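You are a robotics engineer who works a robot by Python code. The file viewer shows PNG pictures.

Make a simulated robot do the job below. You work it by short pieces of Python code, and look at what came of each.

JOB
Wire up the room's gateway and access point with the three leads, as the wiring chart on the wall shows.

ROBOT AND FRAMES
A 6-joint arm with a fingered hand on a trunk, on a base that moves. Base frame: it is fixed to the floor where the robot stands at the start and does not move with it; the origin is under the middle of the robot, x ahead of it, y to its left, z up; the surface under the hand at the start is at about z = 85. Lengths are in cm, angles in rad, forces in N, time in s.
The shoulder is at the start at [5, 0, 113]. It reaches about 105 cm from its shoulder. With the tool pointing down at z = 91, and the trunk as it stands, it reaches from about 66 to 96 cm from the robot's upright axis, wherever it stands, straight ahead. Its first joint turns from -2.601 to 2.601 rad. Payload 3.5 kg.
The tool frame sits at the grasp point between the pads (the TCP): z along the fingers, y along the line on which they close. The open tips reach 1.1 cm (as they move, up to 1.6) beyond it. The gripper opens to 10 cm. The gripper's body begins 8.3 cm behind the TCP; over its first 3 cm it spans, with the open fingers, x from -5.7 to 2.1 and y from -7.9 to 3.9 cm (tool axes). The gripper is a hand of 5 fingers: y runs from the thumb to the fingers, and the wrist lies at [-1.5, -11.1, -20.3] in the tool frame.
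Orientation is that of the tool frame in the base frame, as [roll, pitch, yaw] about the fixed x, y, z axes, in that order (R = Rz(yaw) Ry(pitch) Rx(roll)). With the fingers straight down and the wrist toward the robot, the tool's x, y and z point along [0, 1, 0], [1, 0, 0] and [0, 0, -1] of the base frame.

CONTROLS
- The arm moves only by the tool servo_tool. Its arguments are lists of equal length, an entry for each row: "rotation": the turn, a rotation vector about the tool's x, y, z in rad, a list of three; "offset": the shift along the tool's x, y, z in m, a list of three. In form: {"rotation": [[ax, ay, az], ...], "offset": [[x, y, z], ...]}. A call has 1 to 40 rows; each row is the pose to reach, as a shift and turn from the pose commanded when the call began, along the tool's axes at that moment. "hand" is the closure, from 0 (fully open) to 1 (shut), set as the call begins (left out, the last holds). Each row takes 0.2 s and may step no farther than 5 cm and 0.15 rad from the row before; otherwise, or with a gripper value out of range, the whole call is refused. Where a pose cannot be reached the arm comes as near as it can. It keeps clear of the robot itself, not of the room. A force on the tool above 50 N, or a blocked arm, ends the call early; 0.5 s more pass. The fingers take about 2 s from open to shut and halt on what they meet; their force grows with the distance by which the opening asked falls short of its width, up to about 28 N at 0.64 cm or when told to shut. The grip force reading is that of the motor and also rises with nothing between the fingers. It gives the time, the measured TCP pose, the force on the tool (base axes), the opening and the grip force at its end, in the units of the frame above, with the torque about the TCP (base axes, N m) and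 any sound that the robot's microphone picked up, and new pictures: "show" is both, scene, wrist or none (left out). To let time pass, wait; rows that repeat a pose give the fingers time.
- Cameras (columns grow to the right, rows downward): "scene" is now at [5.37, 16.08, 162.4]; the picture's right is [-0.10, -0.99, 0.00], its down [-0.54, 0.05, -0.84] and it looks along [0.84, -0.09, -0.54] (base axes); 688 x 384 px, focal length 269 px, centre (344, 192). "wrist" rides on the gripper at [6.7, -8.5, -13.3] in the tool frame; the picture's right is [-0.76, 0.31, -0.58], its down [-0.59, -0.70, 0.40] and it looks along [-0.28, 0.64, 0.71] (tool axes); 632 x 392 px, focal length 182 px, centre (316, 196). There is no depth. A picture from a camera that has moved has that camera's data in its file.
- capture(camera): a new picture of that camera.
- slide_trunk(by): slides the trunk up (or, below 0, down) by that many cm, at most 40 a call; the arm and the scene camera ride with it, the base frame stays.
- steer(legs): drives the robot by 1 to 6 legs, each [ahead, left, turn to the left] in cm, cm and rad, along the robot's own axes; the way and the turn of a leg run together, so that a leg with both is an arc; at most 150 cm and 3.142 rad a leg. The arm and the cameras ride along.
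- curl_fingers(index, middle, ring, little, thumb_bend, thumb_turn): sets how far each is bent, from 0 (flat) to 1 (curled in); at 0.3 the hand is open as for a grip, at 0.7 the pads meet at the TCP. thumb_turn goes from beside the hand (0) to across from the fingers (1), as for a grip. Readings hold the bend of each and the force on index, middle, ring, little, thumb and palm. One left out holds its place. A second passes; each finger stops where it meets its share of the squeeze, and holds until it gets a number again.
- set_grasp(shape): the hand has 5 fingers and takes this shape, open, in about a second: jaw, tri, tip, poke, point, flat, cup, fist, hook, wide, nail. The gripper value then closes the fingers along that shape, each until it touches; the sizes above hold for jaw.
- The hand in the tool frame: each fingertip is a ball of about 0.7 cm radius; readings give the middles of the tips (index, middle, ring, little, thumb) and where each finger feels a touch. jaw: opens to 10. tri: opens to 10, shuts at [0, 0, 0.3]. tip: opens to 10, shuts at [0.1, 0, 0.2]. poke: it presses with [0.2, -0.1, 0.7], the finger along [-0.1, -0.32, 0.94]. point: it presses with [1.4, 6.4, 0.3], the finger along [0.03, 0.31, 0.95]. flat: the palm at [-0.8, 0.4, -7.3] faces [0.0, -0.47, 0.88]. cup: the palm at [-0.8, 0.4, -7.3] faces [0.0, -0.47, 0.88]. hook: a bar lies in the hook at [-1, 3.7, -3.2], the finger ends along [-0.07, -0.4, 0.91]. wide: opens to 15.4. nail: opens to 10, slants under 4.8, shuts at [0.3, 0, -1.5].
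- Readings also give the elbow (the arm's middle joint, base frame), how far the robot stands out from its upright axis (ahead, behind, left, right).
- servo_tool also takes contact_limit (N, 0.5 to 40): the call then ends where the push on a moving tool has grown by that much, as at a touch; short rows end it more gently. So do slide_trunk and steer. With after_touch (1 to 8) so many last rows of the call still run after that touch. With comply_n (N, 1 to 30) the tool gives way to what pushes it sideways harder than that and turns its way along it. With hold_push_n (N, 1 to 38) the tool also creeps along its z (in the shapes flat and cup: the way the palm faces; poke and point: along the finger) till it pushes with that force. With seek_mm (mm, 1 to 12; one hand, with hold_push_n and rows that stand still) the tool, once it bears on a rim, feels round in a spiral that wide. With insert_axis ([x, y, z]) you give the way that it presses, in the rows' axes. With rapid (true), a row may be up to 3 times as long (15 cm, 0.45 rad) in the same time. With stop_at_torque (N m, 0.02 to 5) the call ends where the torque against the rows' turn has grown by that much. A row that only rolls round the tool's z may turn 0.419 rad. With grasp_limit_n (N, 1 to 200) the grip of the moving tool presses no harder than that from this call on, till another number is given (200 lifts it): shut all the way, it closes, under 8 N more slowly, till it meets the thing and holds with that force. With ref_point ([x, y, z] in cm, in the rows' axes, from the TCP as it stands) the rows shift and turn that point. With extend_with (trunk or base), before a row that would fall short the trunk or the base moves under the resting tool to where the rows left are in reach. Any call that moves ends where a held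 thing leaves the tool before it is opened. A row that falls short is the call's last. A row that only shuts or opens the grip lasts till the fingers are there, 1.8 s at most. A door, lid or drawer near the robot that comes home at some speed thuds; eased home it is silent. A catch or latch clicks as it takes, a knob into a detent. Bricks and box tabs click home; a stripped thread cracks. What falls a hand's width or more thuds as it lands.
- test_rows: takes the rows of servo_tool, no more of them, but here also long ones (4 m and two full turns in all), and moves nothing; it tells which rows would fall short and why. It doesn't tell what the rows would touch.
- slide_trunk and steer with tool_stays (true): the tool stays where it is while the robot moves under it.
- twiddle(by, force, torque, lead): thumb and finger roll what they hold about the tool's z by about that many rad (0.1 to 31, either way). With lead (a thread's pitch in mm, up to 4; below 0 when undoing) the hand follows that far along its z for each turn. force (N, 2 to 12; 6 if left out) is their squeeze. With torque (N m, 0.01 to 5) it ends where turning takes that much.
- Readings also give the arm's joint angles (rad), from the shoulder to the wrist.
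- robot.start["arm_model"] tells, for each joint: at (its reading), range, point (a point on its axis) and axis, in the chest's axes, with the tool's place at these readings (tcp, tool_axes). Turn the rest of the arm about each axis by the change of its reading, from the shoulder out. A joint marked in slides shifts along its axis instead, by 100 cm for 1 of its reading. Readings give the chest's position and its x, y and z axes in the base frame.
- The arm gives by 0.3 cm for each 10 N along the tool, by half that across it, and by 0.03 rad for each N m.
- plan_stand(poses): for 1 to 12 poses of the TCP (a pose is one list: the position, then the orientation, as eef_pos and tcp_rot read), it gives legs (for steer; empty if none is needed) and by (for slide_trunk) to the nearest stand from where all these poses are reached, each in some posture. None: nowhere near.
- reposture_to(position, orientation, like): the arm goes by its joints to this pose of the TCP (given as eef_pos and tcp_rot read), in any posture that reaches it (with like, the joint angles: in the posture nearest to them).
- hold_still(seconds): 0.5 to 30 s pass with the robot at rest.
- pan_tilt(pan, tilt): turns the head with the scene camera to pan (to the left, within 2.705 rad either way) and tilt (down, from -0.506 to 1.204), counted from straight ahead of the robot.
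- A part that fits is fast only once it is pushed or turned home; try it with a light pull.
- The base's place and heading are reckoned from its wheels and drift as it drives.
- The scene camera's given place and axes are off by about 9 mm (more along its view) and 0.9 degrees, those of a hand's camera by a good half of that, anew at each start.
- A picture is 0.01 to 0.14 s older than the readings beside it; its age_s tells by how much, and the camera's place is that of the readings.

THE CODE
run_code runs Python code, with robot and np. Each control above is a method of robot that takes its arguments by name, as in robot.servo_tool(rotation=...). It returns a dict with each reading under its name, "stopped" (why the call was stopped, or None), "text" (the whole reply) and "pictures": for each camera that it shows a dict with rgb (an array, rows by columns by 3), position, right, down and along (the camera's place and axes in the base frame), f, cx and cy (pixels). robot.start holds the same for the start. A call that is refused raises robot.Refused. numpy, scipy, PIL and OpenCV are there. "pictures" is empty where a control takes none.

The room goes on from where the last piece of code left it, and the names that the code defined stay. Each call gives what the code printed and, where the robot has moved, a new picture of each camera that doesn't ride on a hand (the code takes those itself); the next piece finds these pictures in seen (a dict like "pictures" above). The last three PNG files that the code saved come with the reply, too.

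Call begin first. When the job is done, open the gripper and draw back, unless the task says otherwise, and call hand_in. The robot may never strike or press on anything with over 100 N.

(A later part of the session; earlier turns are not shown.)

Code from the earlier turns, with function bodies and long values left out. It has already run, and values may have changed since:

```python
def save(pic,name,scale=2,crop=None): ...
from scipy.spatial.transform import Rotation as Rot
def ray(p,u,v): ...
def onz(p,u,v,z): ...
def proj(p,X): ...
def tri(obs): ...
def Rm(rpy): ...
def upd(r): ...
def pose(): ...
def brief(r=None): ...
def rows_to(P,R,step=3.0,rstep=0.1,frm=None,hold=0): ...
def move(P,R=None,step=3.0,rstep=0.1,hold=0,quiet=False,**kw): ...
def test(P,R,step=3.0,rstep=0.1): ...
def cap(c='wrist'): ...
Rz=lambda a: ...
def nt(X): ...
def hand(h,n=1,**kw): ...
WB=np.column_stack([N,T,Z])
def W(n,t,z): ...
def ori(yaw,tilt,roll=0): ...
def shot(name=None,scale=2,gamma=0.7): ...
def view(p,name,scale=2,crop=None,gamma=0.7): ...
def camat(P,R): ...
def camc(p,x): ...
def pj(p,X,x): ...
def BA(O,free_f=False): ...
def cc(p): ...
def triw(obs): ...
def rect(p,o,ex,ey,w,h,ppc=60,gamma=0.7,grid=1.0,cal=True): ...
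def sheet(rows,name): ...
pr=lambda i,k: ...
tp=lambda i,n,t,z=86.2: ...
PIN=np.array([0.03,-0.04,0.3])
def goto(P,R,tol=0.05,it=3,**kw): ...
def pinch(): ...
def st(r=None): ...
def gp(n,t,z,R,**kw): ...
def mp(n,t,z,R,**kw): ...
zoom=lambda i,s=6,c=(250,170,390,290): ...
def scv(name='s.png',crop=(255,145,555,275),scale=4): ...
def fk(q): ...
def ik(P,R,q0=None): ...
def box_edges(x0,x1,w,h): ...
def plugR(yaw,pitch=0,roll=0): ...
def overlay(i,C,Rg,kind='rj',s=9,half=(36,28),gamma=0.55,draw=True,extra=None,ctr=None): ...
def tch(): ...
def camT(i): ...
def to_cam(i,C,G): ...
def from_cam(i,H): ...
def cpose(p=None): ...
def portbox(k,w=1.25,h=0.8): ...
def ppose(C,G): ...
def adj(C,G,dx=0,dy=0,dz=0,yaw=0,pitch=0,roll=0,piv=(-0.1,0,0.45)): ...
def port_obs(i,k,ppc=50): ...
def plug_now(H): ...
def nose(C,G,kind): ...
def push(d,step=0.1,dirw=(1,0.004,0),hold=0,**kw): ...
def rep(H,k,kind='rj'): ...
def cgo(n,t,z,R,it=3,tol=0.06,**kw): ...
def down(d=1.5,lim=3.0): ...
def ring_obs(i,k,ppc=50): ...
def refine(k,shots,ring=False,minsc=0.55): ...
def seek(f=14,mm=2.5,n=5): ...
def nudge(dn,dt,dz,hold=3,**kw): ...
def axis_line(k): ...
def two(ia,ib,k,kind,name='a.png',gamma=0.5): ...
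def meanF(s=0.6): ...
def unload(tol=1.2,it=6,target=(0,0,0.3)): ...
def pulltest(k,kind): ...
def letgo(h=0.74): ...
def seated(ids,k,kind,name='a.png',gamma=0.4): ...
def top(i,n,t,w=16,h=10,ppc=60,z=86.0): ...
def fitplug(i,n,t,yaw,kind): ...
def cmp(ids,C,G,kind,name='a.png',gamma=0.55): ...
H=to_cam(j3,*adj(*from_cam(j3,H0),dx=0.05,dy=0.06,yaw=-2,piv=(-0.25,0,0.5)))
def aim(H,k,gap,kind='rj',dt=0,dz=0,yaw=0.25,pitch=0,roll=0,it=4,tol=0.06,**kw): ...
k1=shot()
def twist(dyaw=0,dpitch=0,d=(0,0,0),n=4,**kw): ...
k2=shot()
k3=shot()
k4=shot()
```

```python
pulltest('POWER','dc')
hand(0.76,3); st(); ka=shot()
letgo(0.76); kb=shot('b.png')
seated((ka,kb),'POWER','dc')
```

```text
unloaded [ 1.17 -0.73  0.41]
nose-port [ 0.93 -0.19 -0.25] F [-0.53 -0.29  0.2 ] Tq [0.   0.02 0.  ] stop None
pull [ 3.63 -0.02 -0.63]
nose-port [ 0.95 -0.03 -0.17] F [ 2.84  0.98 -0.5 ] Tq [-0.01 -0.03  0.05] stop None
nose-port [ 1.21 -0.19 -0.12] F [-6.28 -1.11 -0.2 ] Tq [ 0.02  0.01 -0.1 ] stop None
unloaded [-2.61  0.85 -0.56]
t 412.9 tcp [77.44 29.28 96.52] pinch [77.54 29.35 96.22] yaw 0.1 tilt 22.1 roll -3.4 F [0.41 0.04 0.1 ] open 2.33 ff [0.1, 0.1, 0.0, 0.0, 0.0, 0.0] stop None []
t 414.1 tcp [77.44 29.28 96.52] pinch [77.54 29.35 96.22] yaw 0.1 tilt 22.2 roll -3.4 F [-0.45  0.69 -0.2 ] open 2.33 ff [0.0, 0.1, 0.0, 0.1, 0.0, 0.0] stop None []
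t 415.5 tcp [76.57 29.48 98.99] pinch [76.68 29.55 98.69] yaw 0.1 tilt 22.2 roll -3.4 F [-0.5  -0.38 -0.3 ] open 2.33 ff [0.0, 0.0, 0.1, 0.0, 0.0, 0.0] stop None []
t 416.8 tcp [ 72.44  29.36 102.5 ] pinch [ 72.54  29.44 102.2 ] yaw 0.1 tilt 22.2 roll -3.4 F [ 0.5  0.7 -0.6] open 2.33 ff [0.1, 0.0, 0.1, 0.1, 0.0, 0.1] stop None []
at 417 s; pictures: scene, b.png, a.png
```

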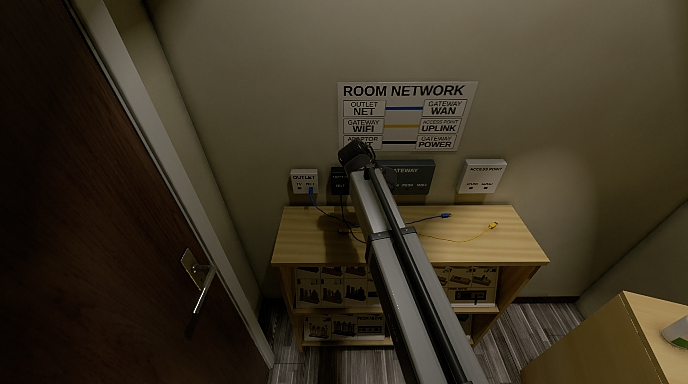

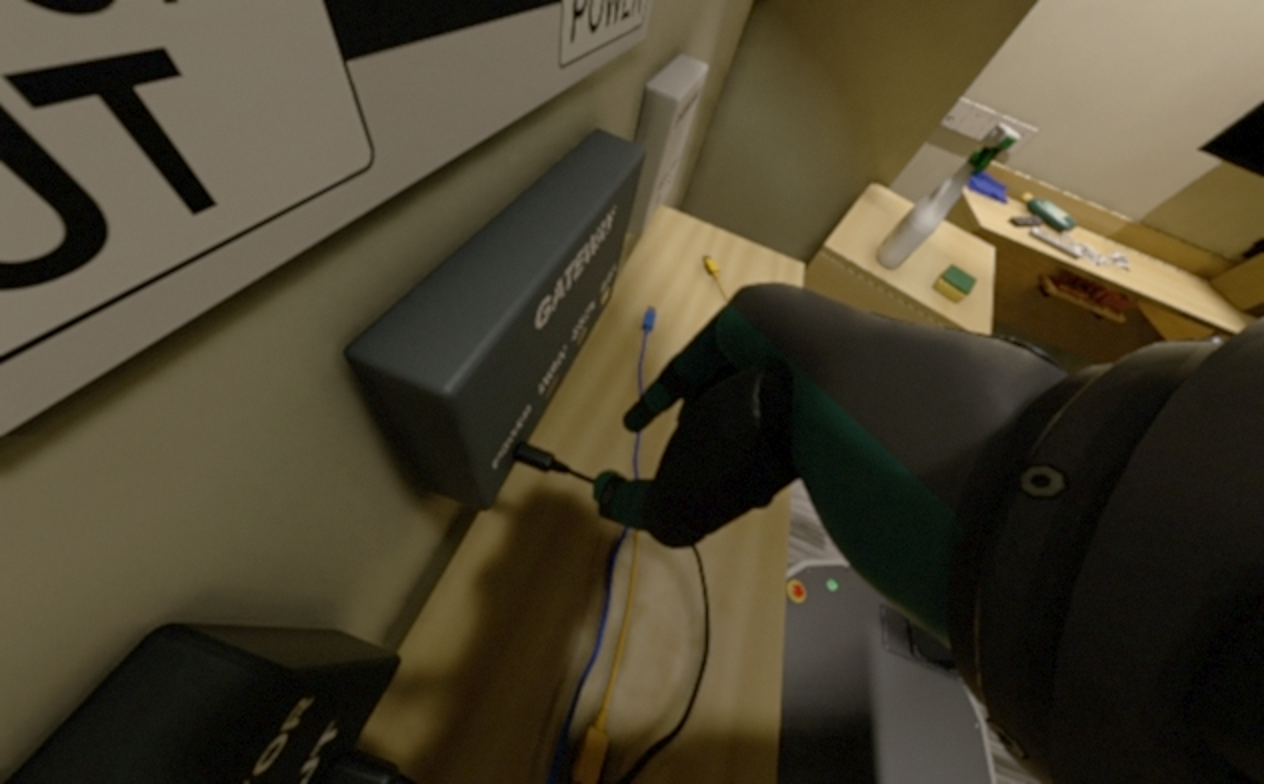

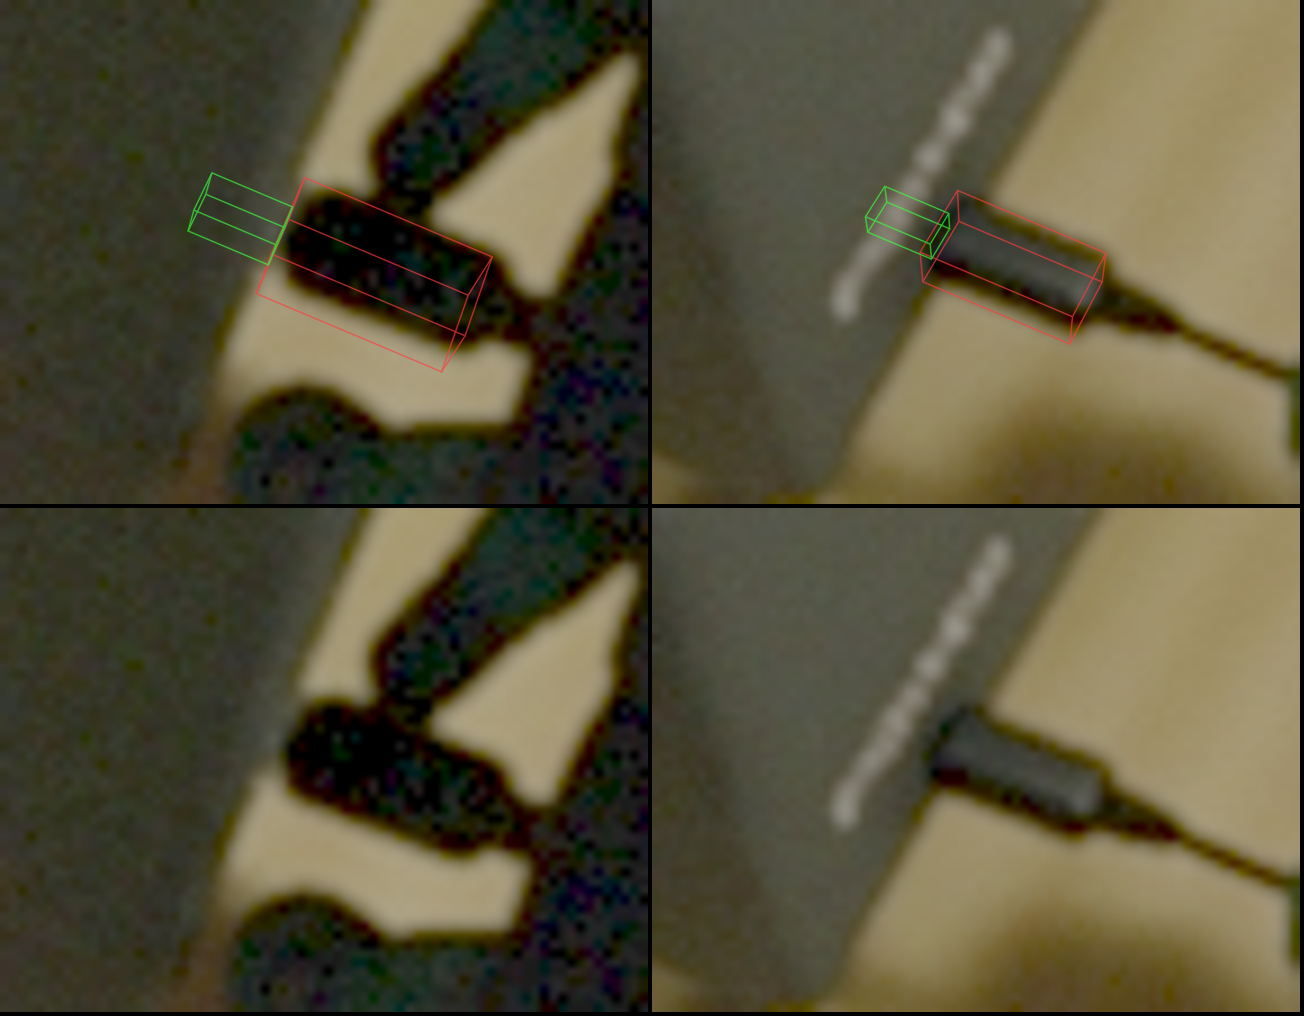

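```python
mp(68,20,103,ori(45,20)); mp(68,6,99,ori(90,5)); mp(71,2,93,ori(98,-5))
a=shot('b.png')
sheet([[top(a,72,7,20,14,60,86.2)]],'a.png')
s3=scv()
```

```text
t 419.4 tcp [ 68.    19.71 103.36] pinch [ 68.03  19.82 103.05] yaw 45.0 tilt 20.1 roll -0.0 F [-0.12 -0.89 -0.3 ] open 2.33 ff [0.0, 0.1, 0.1, 0.1, 0.0, 0.1] stop None []
t 421.8 tcp [67.86  5.89 99.35] pinch [67.8   5.9  99.03] yaw 90.1 tilt 4.9 roll -0.2 F [-0.7  0.5  0.7] open 2.33 ff [0.1, 0.1, 0.0, 0.1, 0.0, 0.0] stop None []
t 423.3 tcp [71.17  1.99 93.18] pinch [71.12  1.94 92.86] yaw 97.8 tilt -4.9 roll 0.2 F [ 0.19  0.07 -0.8 ] open 2.33 ff [0.0, 0.1, 0.0, 0.0, 0.1, 0.1] stop None []
at 424 s; pictures: scene, b.png, a.png, s.png
```

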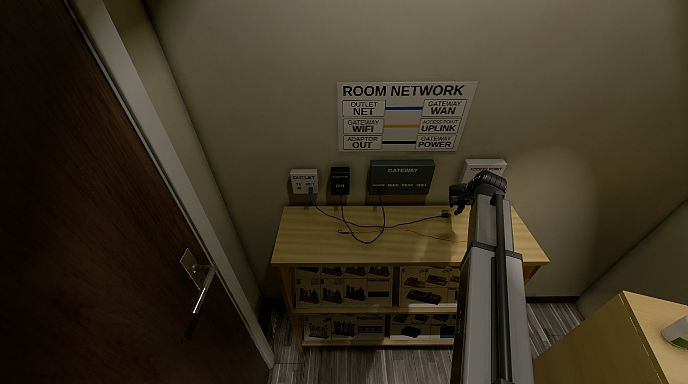

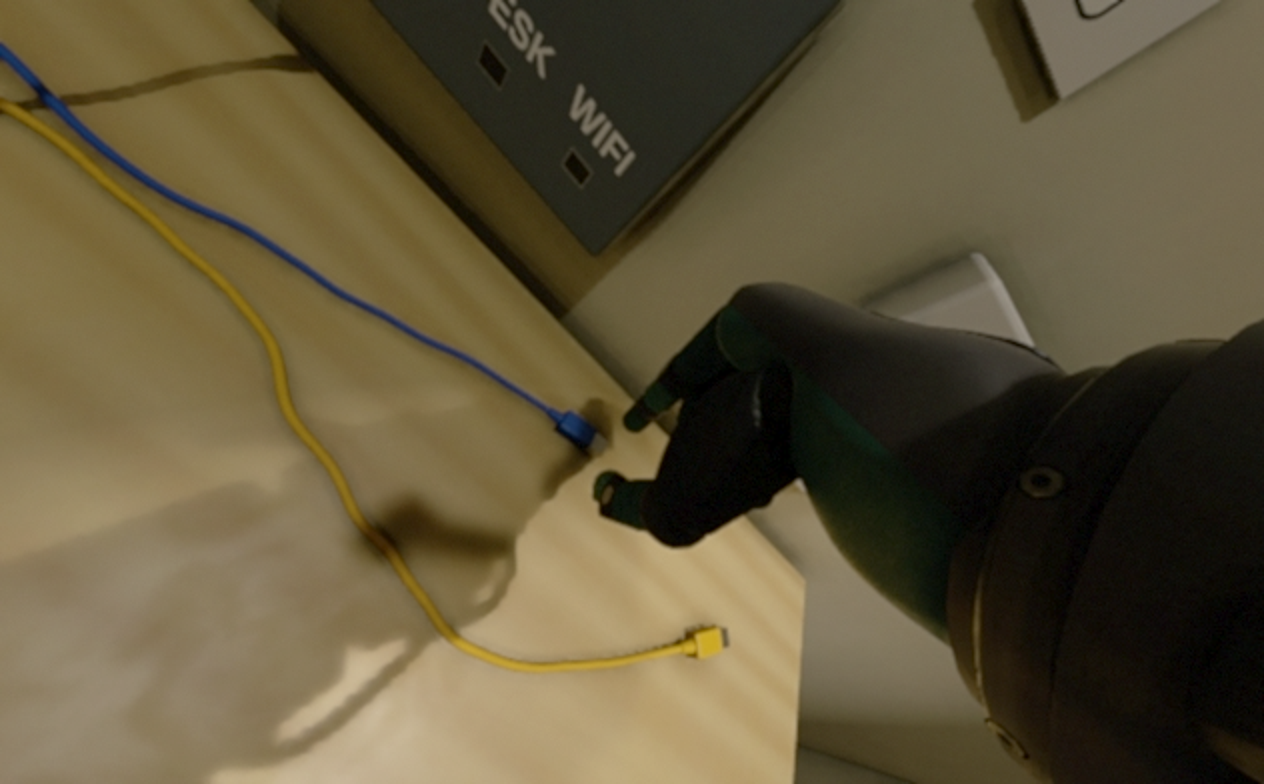

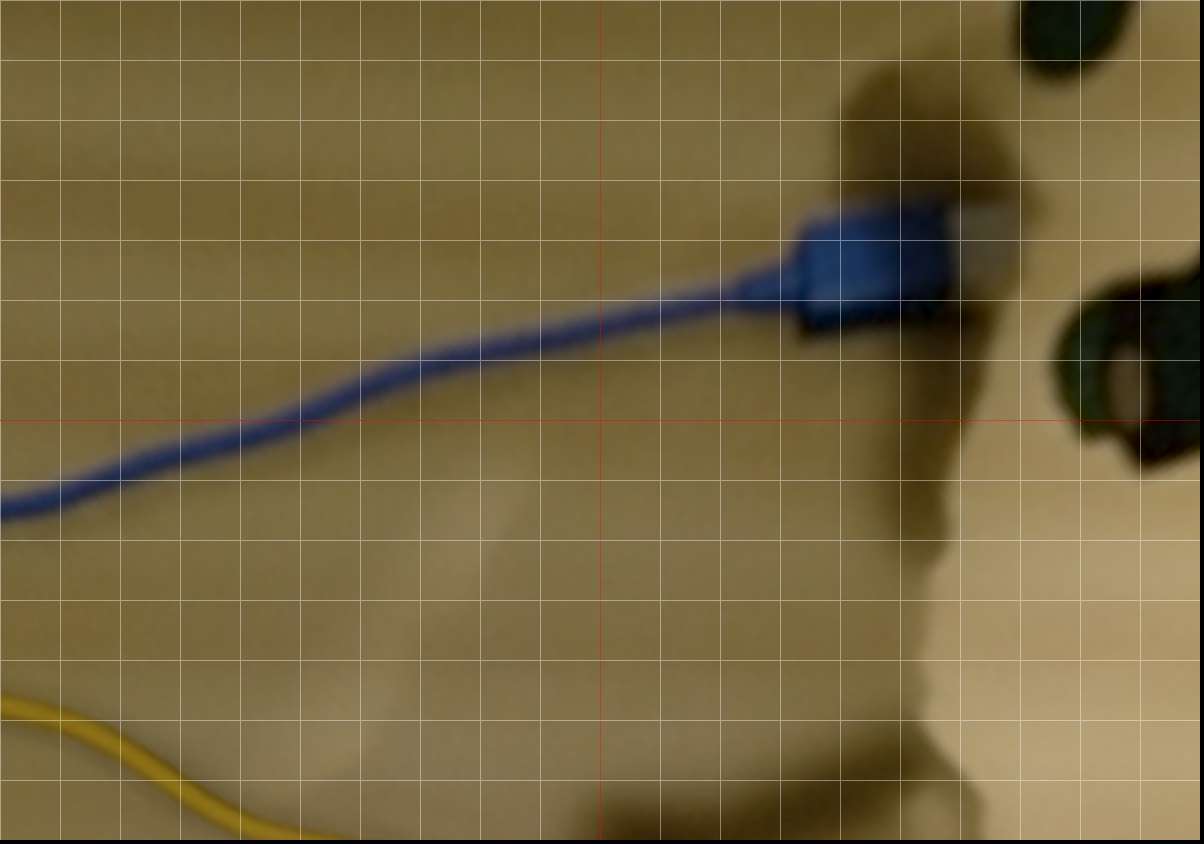

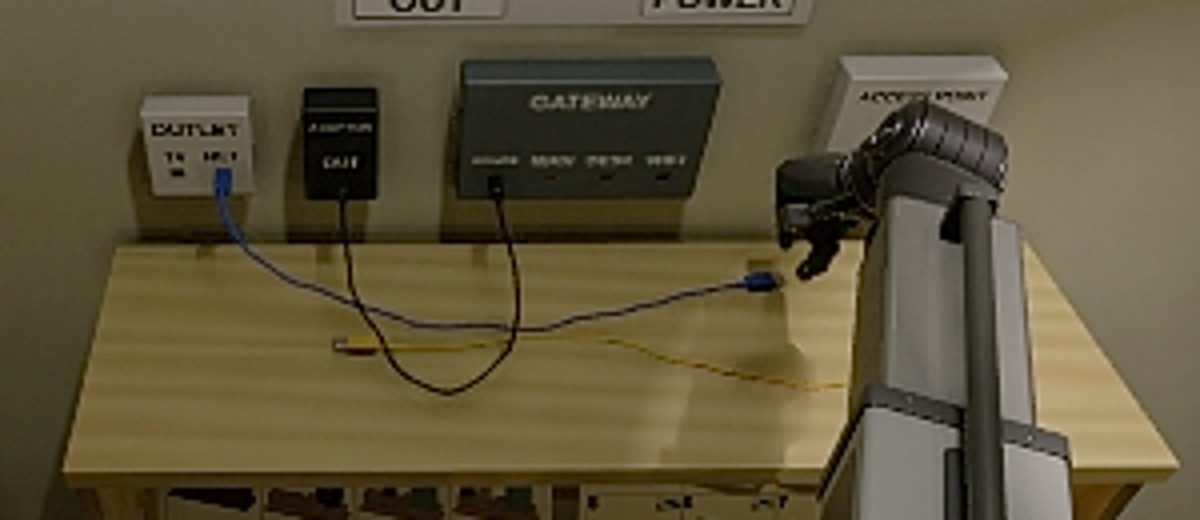

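```python
hand(0.68,2)
Rr=ori(99,-13,0)
cgo(72,2.2,88.5,Rr,step=1.5,it=1)
cgo(74.55,2.45,88,Rr,step=0.5,contact_limit=3,it=2); cgo(74.55,2.45,86.7,Rr,step=0.5,contact_limit=3,it=2)
down(1.5,3)
i0=shot('b.png')
C0,G0=fitplug(0,74.75,2.4,-81,'rj')
hand(1.0,1,grasp_limit_n=14); hand(1.0,5); st(); tch()
i1=shot()
cmp((i0,i1),C0,G0,'rj')
```

```text
cam pinch [71.97  2.3  88.53]
t 426.0 tcp [72.27  2.49 88.85] pinch [72.29  2.41 88.48] yaw 99.1 tilt -12.9 roll 0.3 F [ 0.53  0.29 -0.2 ] open 3.29 ff [0.0, 0.0, 0.0, 0.0, 0.0, 0.0] stop None []
cam pinch [74.6   2.52 87.92]
t 428.3 tcp [74.49  2.53 88.41] pinch [74.5   2.45 88.04] yaw 98.7 tilt -13.0 roll -0.2 F [1.03 0.99 0.1 ] open 3.29 ff [0.0, 0.0, 0.0, 0.1, 0.0, 0.0] stop None []
cam pinch [74.64  2.31 86.7 ]
t 429.8 tcp [74.57  2.45 87.11] pinch [74.59  2.37 86.74] yaw 98.7 tilt -13.1 roll -0.1 F [-0.51 -0.07 -0.5 ] open 3.29 ff [0.0, 0.0, 0.1, 0.0, 0.1, 0.0] stop None []
cam pinch [74.53  2.39 85.9 ]
t 432.7 tcp [74.66  2.46 86.35] pinch [74.67  2.38 85.98] yaw 98.7 tilt -13.1 roll -0.1 F [ 0.19 -0.25  0.6 ] open 3.31 ff [0.1, 0.0, 0.0, 0.0, 0.4, 0.0] stop stopped in row 12: the force on the tool changed by as much as was asked; the commanded pose now lies on the row's line, as far along as the tool got []
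touch [None, None, None, None, [0.47, -2.58, 1.2]] tips [-0.01, 2.36, 0.42] [0.02, -2.36, 0.34] grip 0.1
t 436.1 tcp [74.64  2.46 86.36] pinch [74.98  2.55 86.07] yaw 98.7 tilt -13.1 roll -0.1 F [-0.57 -0.2   0.7 ] open 1.51 ff [5.5, 0.0, 0.0, 0.1, 6.2, 0.0] stop None []
touch [[-0.01, 1.04, 0.3], None, None, None, [0.08, -0.58, 0.39]] tips [0.16, 1.69, 0.27] [0.04, -1.0, 0.28] grip 6.7
at 437 s; pictures: scene, b.png, a.png
```

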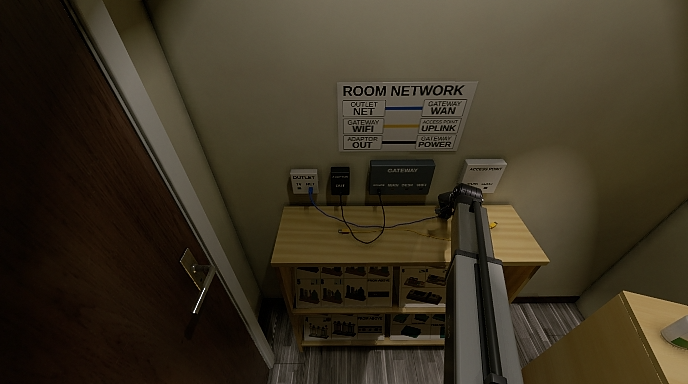

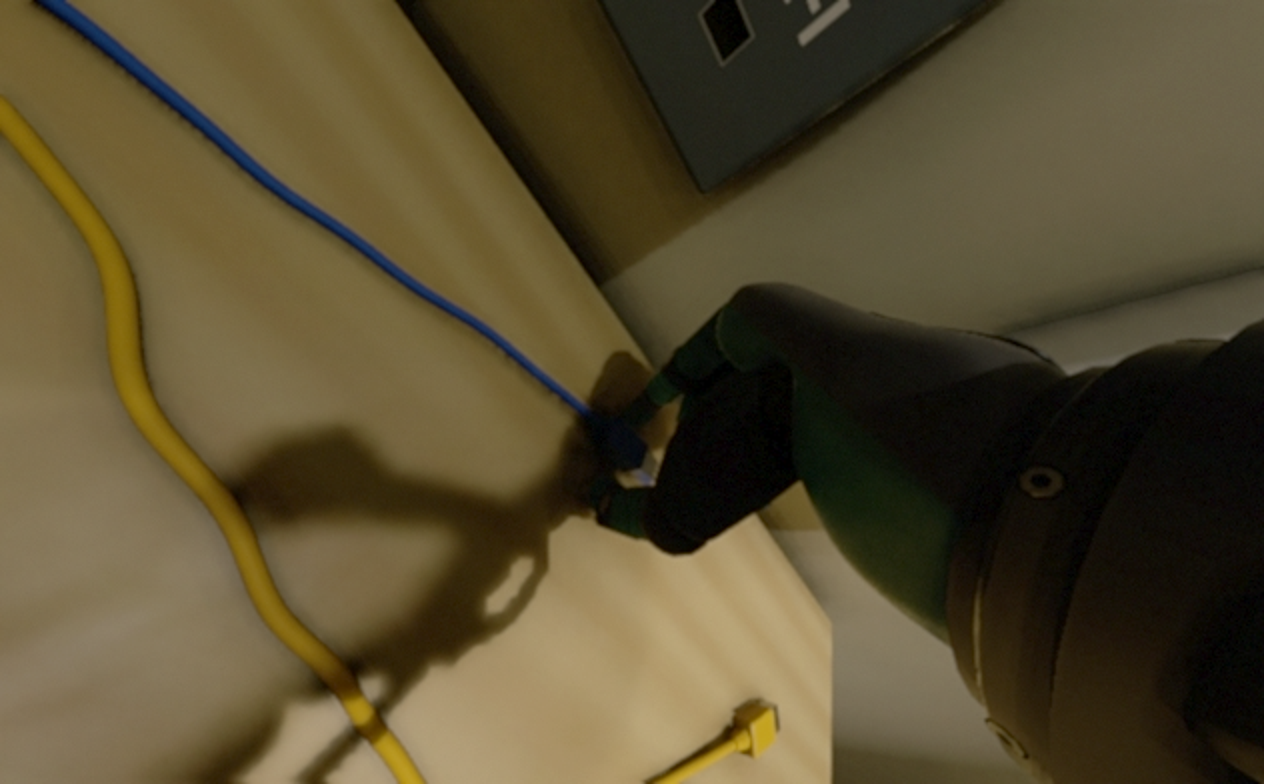

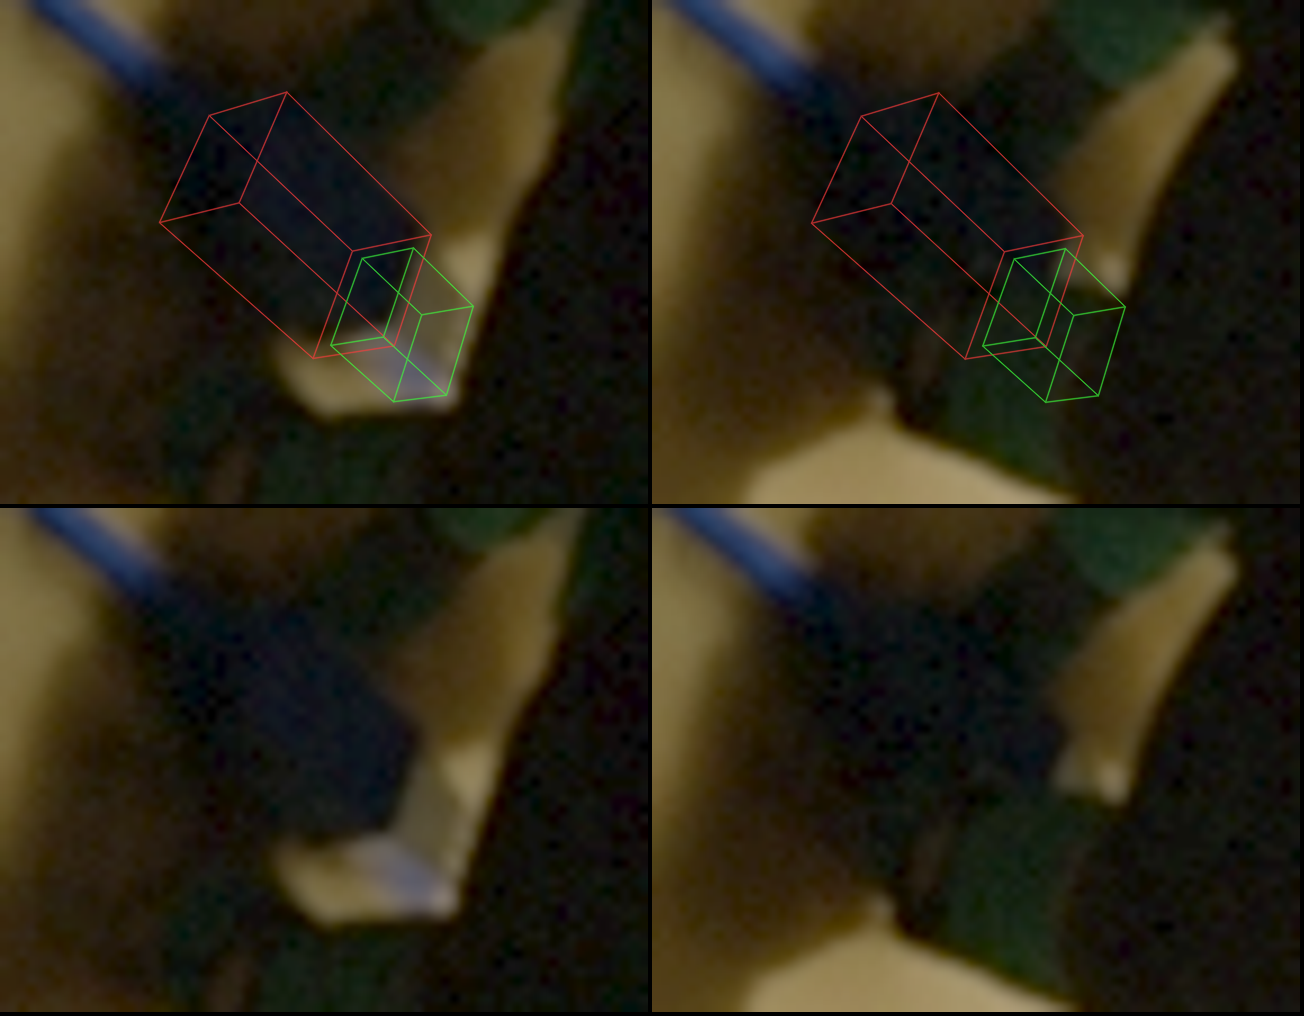

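```python
Rq=ori(160,-13,0)
print(ik(W(70.5,12.5,86.2),Rq))
mp(73.5,2.6,88,Rr,step=0.7); tch()
mp(70,5,94,ori(110,-13),step=1.2,rstep=0.06)
mp(70,12,94,Rq,step=1.2,rstep=0.06); tch()
mp(70.3,12.5,87.2,Rq,step=1.2)
i1=shot()
down(2,2.5)
hand(0.68,3)
i2=shot()
P,R=pose(); move(P+[0,0,7],R,step=1.5,quiet=True); st()
mp(68,8,97,ori(100,5))
i3=shot('b.png')
sheet([[zoom(i1,5),zoom(i2,5)],[top(i3,68,14,20,12,z=86.2)]],'a.png')
s3=scv()
```

```text
(array([ 0.32,  1.47,  0.  ,  0.18,  0.67, -1.29, -1.75]), True)
t 437.7 tcp [73.49  2.57 88.09] pinch [73.83  2.66 87.8 ] yaw 99.2 tilt -13.1 roll -0.1 F [-0.13  0.06  0.3 ] open 1.51 ff [5.5, 0.1, 0.0, 0.0, 5.4, 0.1] stop None []
touch [[-0.12, 1.04, 0.31], None, None, None, [0.03, -0.47, 0.33]] tips [0.16, 1.69, 0.27] [0.04, -1.0, 0.28] grip 5.9
t 439.6 tcp [70.01  5.14 94.42] pinch [70.32  5.29 94.13] yaw 110.1 tilt -13.0 roll 0.1 F [ 0.01 -0.63 -1.  ] open 1.51 ff [5.5, 0.0, 0.0, 0.0, 5.4, 0.1] stop None []
t 442.9 tcp [70.11 11.94 94.24] pinch [70.19 12.28 93.95] yaw 159.9 tilt -12.9 roll 0.3 F [-0.85 -0.29 -0.4 ] open 1.48 ff [5.5, 0.0, 0.0, 0.0, 5.5, 0.0] stop None []
touch [[0.04, 1.11, 0.29], None, None, None, [0.03, -0.42, 0.34]] tips [0.16, 1.69, 0.27] [0.04, -1.0, 0.28] grip 6.6
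t 444.5 tcp [70.09 12.59 87.55] pinch [70.18 12.93 87.26] yaw 159.8 tilt -13.0 roll -0.1 F [ 0.85 -0.02 -0.1 ] open 1.48 ff [5.4, 0.1, 0.0, 0.0, 5.4, 0.0] stop None []
cam pinch [70.03 12.47 85.97]
t 448.5 tcp [70.16 12.56 86.35] pinch [70.23 12.75 86.05] yaw 159.8 tilt -13.0 roll -0.1 F [-0.    0.32  0.7 ] open 1.63 ff [7.2, 0.1, 0.1, 0.0, 8.2, 0.1] stop stopped in row 15: the force on the tool changed by as much as was asked; the commanded pose now lies on the row's line, as far along as the tool got []
touch [[0.07, 0.99, 0.25], None, None, None, [0.05, -0.48, 0.46]] tips [0.08, 1.41, 0.31] [0.04, -1.0, 0.28] grip 7.9
t 452.7 tcp [70.14 12.49 93.23] pinch [70.19 12.45 92.98] yaw 159.8 tilt -13.0 roll -0.1 F [-0.35  0.41 -0.2 ] open 3.36 ff [0.0, 0.0, 0.0, 0.0, 0.0, 0.0] stop None []
t 455.5 tcp [68.08  7.98 97.35] pinch [68.05  8.   97.09] yaw 100.3 tilt 4.8 roll 0.1 F [-0.35  0.41  0.4 ] open 3.36 ff [0.1, 0.0, 0.0, 0.0, 0.0, 0.0] stop None []
at 456 s; pictures: scene, b.png, a.png, s.png
```

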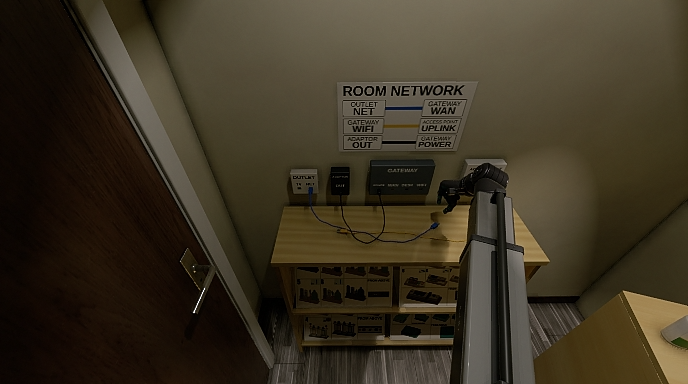

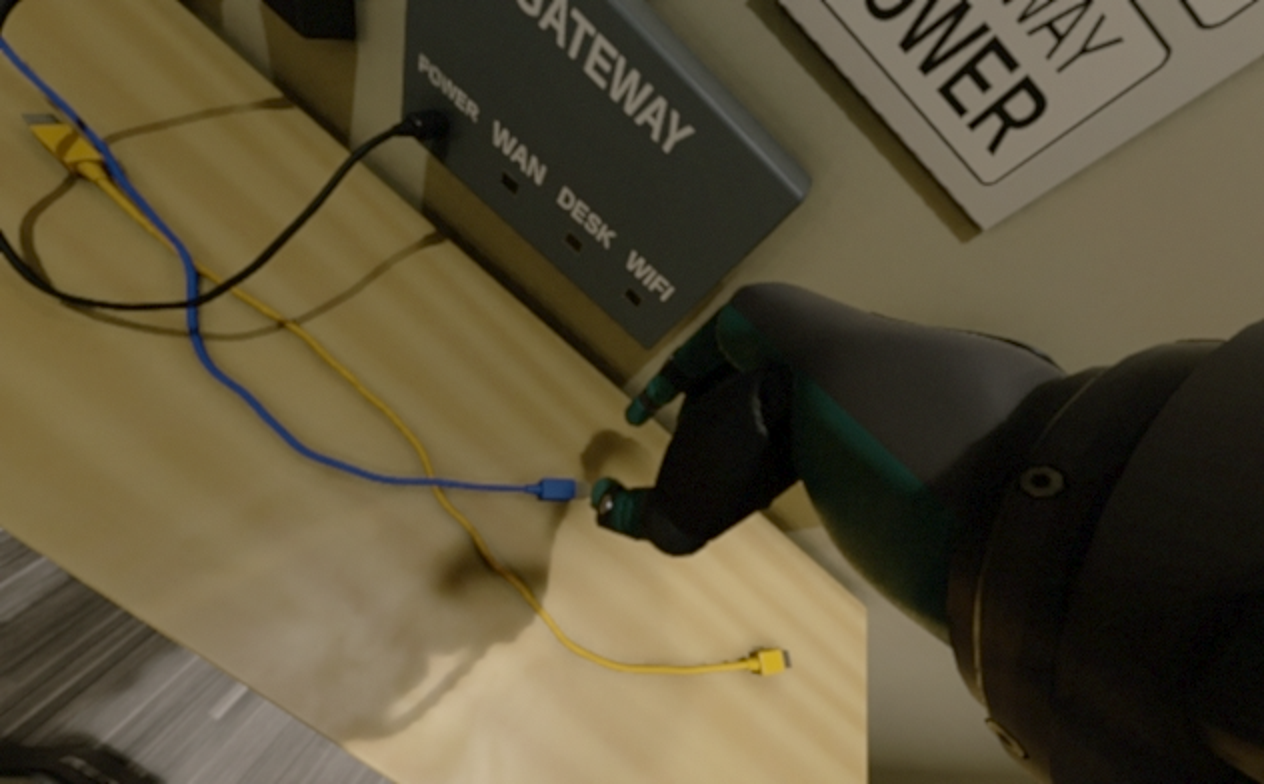

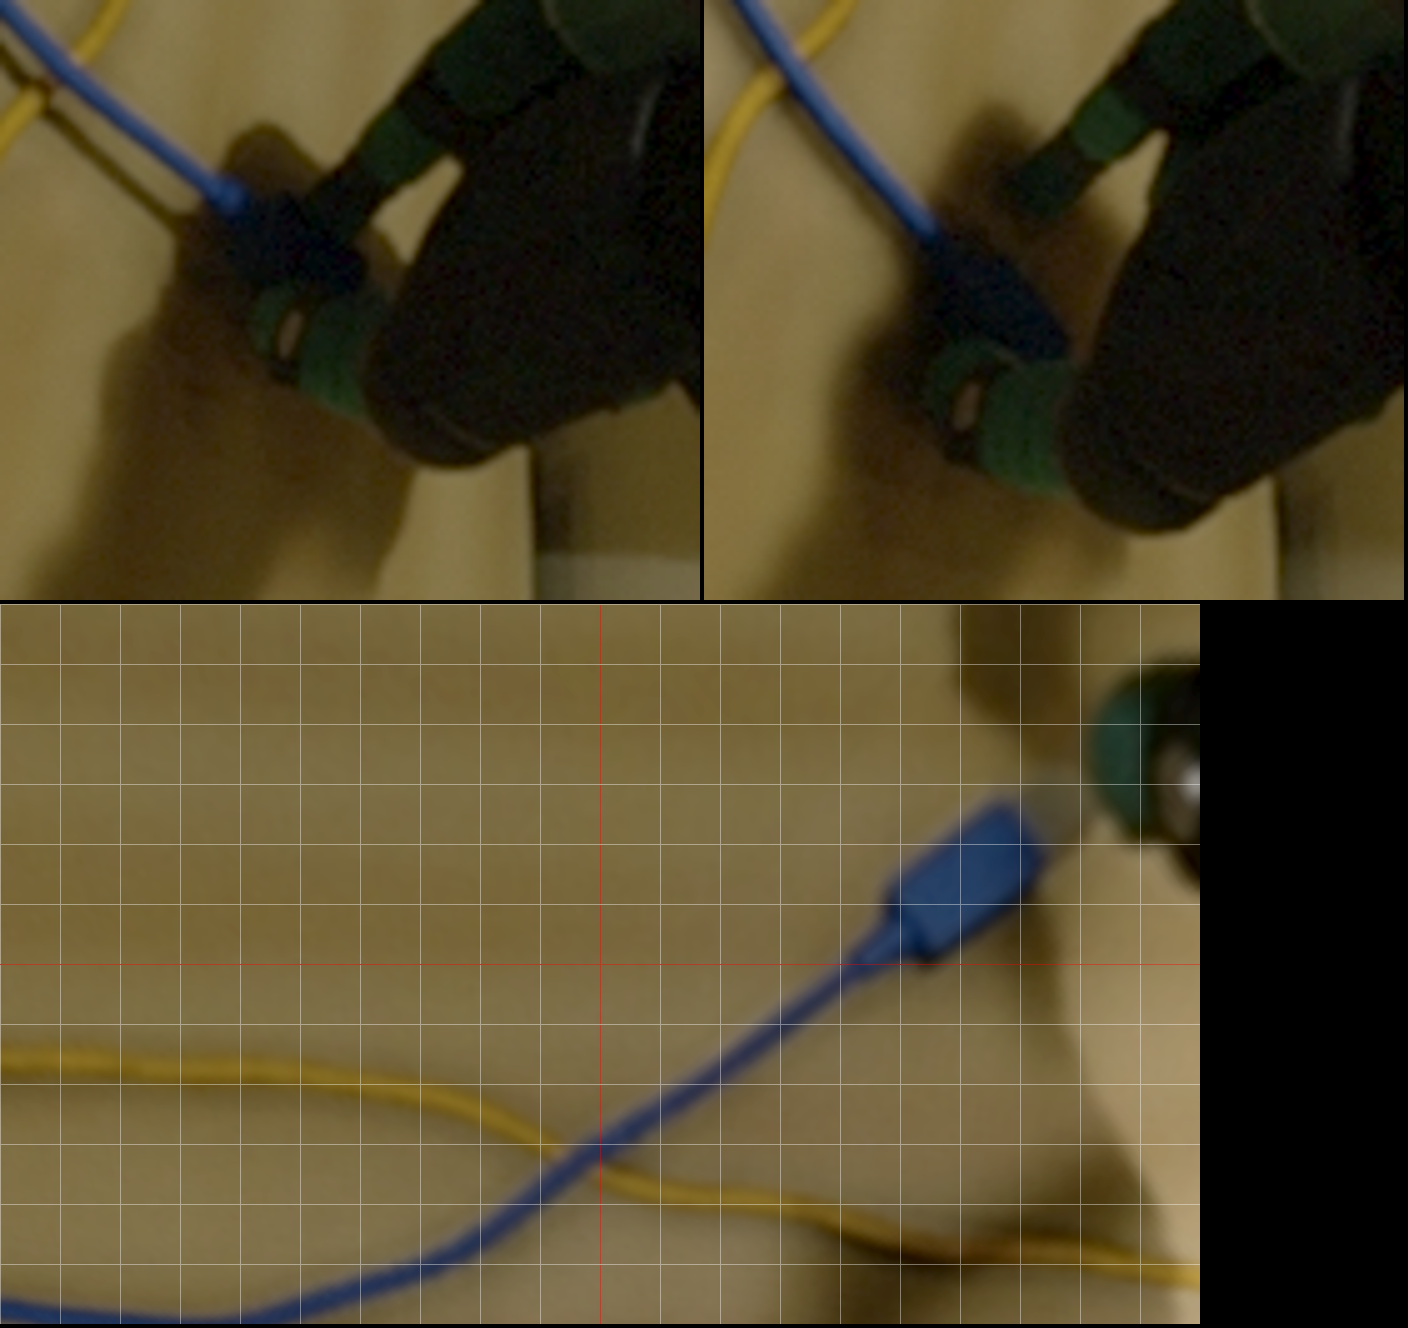

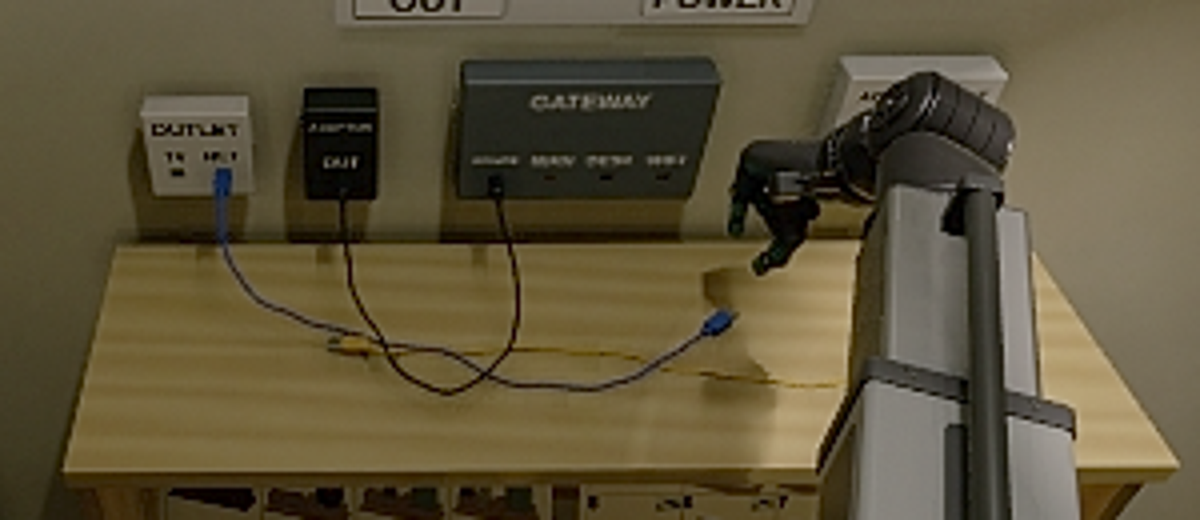

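```python
Rr=ori(129,-5,0)
for a_,p_ in ((195,(65,17,89)),(160,(67,10,86))): print(ik(W(*p_),ori(a_,-5),[0.3,1.5,0,.15,.7,-1.5,-1.8]))
cgo(69.4,7.9,88.5,Rr,step=2,it=1); cgo(69.3,7.85,86.7,Rr,step=0.5,contact_limit=3,it=2); down(1.5,3)
i0=shot()
C0,G0=fitplug(0,69.4,7.9,-51,'rj')
hand(1.0,1,grasp_limit_n=14); hand(1.0,5); st(); tch()
i1=shot()
cmp((i0,i1),C0,G0,'rj',gamma=0.45)
```

```text
(array([ 0.26,  1.52,  0.  ,  0.21,  0.6 , -1.77, -2.08]), True)
(array([ 0.37,  1.47,  0.  ,  0.19,  0.65, -1.44, -1.71]), True)
cam pinch [69.11  7.98 88.39]
t 458.3 tcp [69.24  7.89 88.68] pinch [69.24  7.85 88.42] yaw 128.7 tilt -4.5 roll -0.1 F [-0.82 -0.07 -0.2 ] open 3.36 ff [0.0, 0.0, 0.1, 0.1, 0.0, 0.0] stop None []
cam pinch [69.25  7.95 86.66]
t 460.0 tcp [69.38  8.   87.23] pinch [69.38  7.96 86.97] yaw 129.0 tilt -5.2 roll 0.1 F [ 0.07 -1.14 -0.9 ] open 3.36 ff [0.0, 0.1, 0.0, 0.1, 0.0, 0.1] stop None []
cam pinch [69.39  7.95 85.93]
t 463.0 tcp [69.43  8.1  86.34] pinch [69.43  8.06 86.05] yaw 129.0 tilt -5.0 roll 0.0 F [-0.51  0.25  2.  ] open 3.2 ff [0.0, 0.0, 0.1, 0.0, 1.8, 0.0] stop stopped in row 12: the force on the tool changed by as much as was asked; the commanded pose now lies on the row's line, as far along as the tool got []
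touch [None, None, None, None, [0.34, -2.64, 1.23]] tips [-0.01, 2.3, 0.36] [-0.01, -2.35, 0.22] grip 0.1
t 466.6 tcp [69.45  8.1  86.31] pinch [69.47  8.31 86.04] yaw 129.0 tilt -5.3 roll 0.1 F [ 0.96 -0.62  0.4 ] open 1.61 ff [13.0, 0.0, 0.0, 0.0, 13.2, 0.1] stop None []
touch [[0.38, 0.89, 0.29], None, None, None, [0.07, -0.64, 0.35]] tips [0.35, 1.33, 0.31] [0.01, -1.04, 0.19] grip 14.0
at 467 s; pictures: scene, a.png
```

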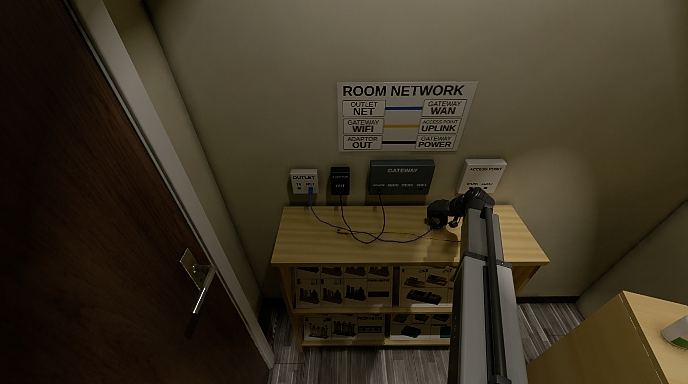

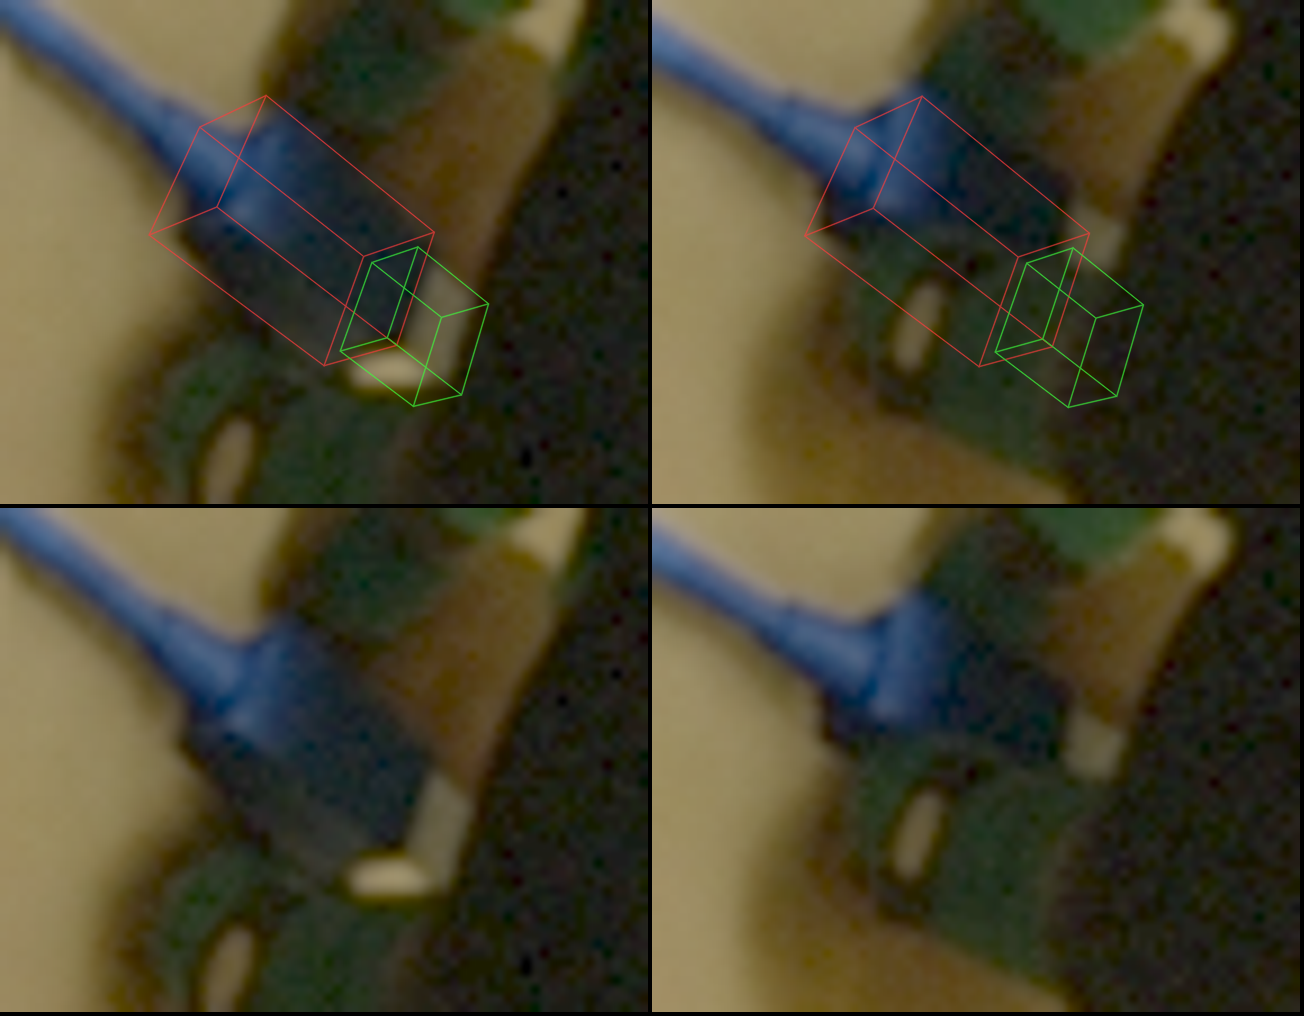

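```python
mp(69,8.3,88.5,Rr,step=0.7)
mp(66,17,89,ori(192,-5),step=1.0,rstep=0.06); tch(); s3=scv('s0.png')
mp(67.3,9,88.5,ori(146,-5),step=1.0,rstep=0.06)
mp(67.3,9,87.0,ori(146,-5),step=0.7)
i1=shot()
down(2,2.5)
hand(0.68,3)
i2=shot()
P,R=pose(); move(P+[0,0,7],R,step=1.5,quiet=True); st()
mp(66,4,97,ori(100,5))
i3=shot()
sheet([[zoom(i1,5),zoom(i2,5)],[top(i3,66,10,20,12,z=86.2)]],'a.png')
s3=scv()
```

```text
t 468.3 tcp [68.94  8.18 88.58] pinch [68.83  8.46 88.28] yaw 129.1 tilt -4.5 roll 0.1 F [-1.05  0.59 -1.1 ] open 1.62 ff [12.4, 0.0, 0.1, 0.0, 12.4, 0.1] stop None []
t 472.5 tcp [65.91 17.2  89.33] pinch [65.62 17.24 88.99] yaw -168.4 tilt -4.8 roll -0.2 F [ 0.51 -0.25  0.  ] open 1.62 ff [12.4, 0.0, 0.0, 0.0, 12.6, 0.0] stop None []
touch [[0.37, 0.91, 0.32], None, None, None, [0.28, -0.55, 0.31]] tips [0.35, 1.33, 0.31] [0.27, -1.13, 0.31] grip 14.3
t 475.8 tcp [67.43  8.87 88.95] pinch [67.13  8.77 88.6 ] yaw 146.0 tilt -5.4 roll 0.2 F [ 0.47  0.16 -0.1 ] open 0.59 ff [14.4, 0.1, 0.0, 0.1, 14.5, 0.0] stop None []
t 476.7 tcp [67.33  9.2  87.23] pinch [67.13  9.07 86.9 ] yaw 146.2 tilt -4.8 roll -0.1 F [ 0.07 -0.82  0.8 ] open 0.57 ff [15.4, 0.0, 0.0, 0.1, 15.4, 0.1] stop None []
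cam pinch [67.29  9.15 86.02]
t 480.2 tcp [67.42  9.11 86.33] pinch [67.27  9.09 86.01] yaw 146.2 tilt -4.8 roll -0.1 F [ 0.39 -0.82 -0.4 ] open 0.63 ff [15.1, 0.1, 0.0, 0.1, 15.1, 0.1] stop stopped in row 12: the force on the tool changed by as much as was asked; the commanded pose now lies on the row's line, as far along as the tool got []
touch [[0.24, 0.69, 0.31], None, None, None, [0.11, -0.7, 0.39]] tips [0.23, 1.09, 0.29] [0.05, -1.29, 0.32] grip 14.2
t 484.2 tcp [67.5   9.26 93.29] pinch [67.49  9.15 92.94] yaw 146.2 tilt -4.8 roll -0.1 F [-0.    0.32  0.4 ] open 2.86 ff [0.1, 0.0, 0.0, 0.0, 0.0, 0.0] stop None []
t 486.5 tcp [65.92  3.74 97.44] pinch [65.83  3.73 97.08] yaw 100.1 tilt 4.9 roll 0.1 F [ 0.36 -1.04  0.1 ] open 2.86 ff [0.0, 0.2, 0.0, 0.1, 0.1, 0.0] stop None []
at 487 s; pictures: scene, s0.png, a.png, s.png
```

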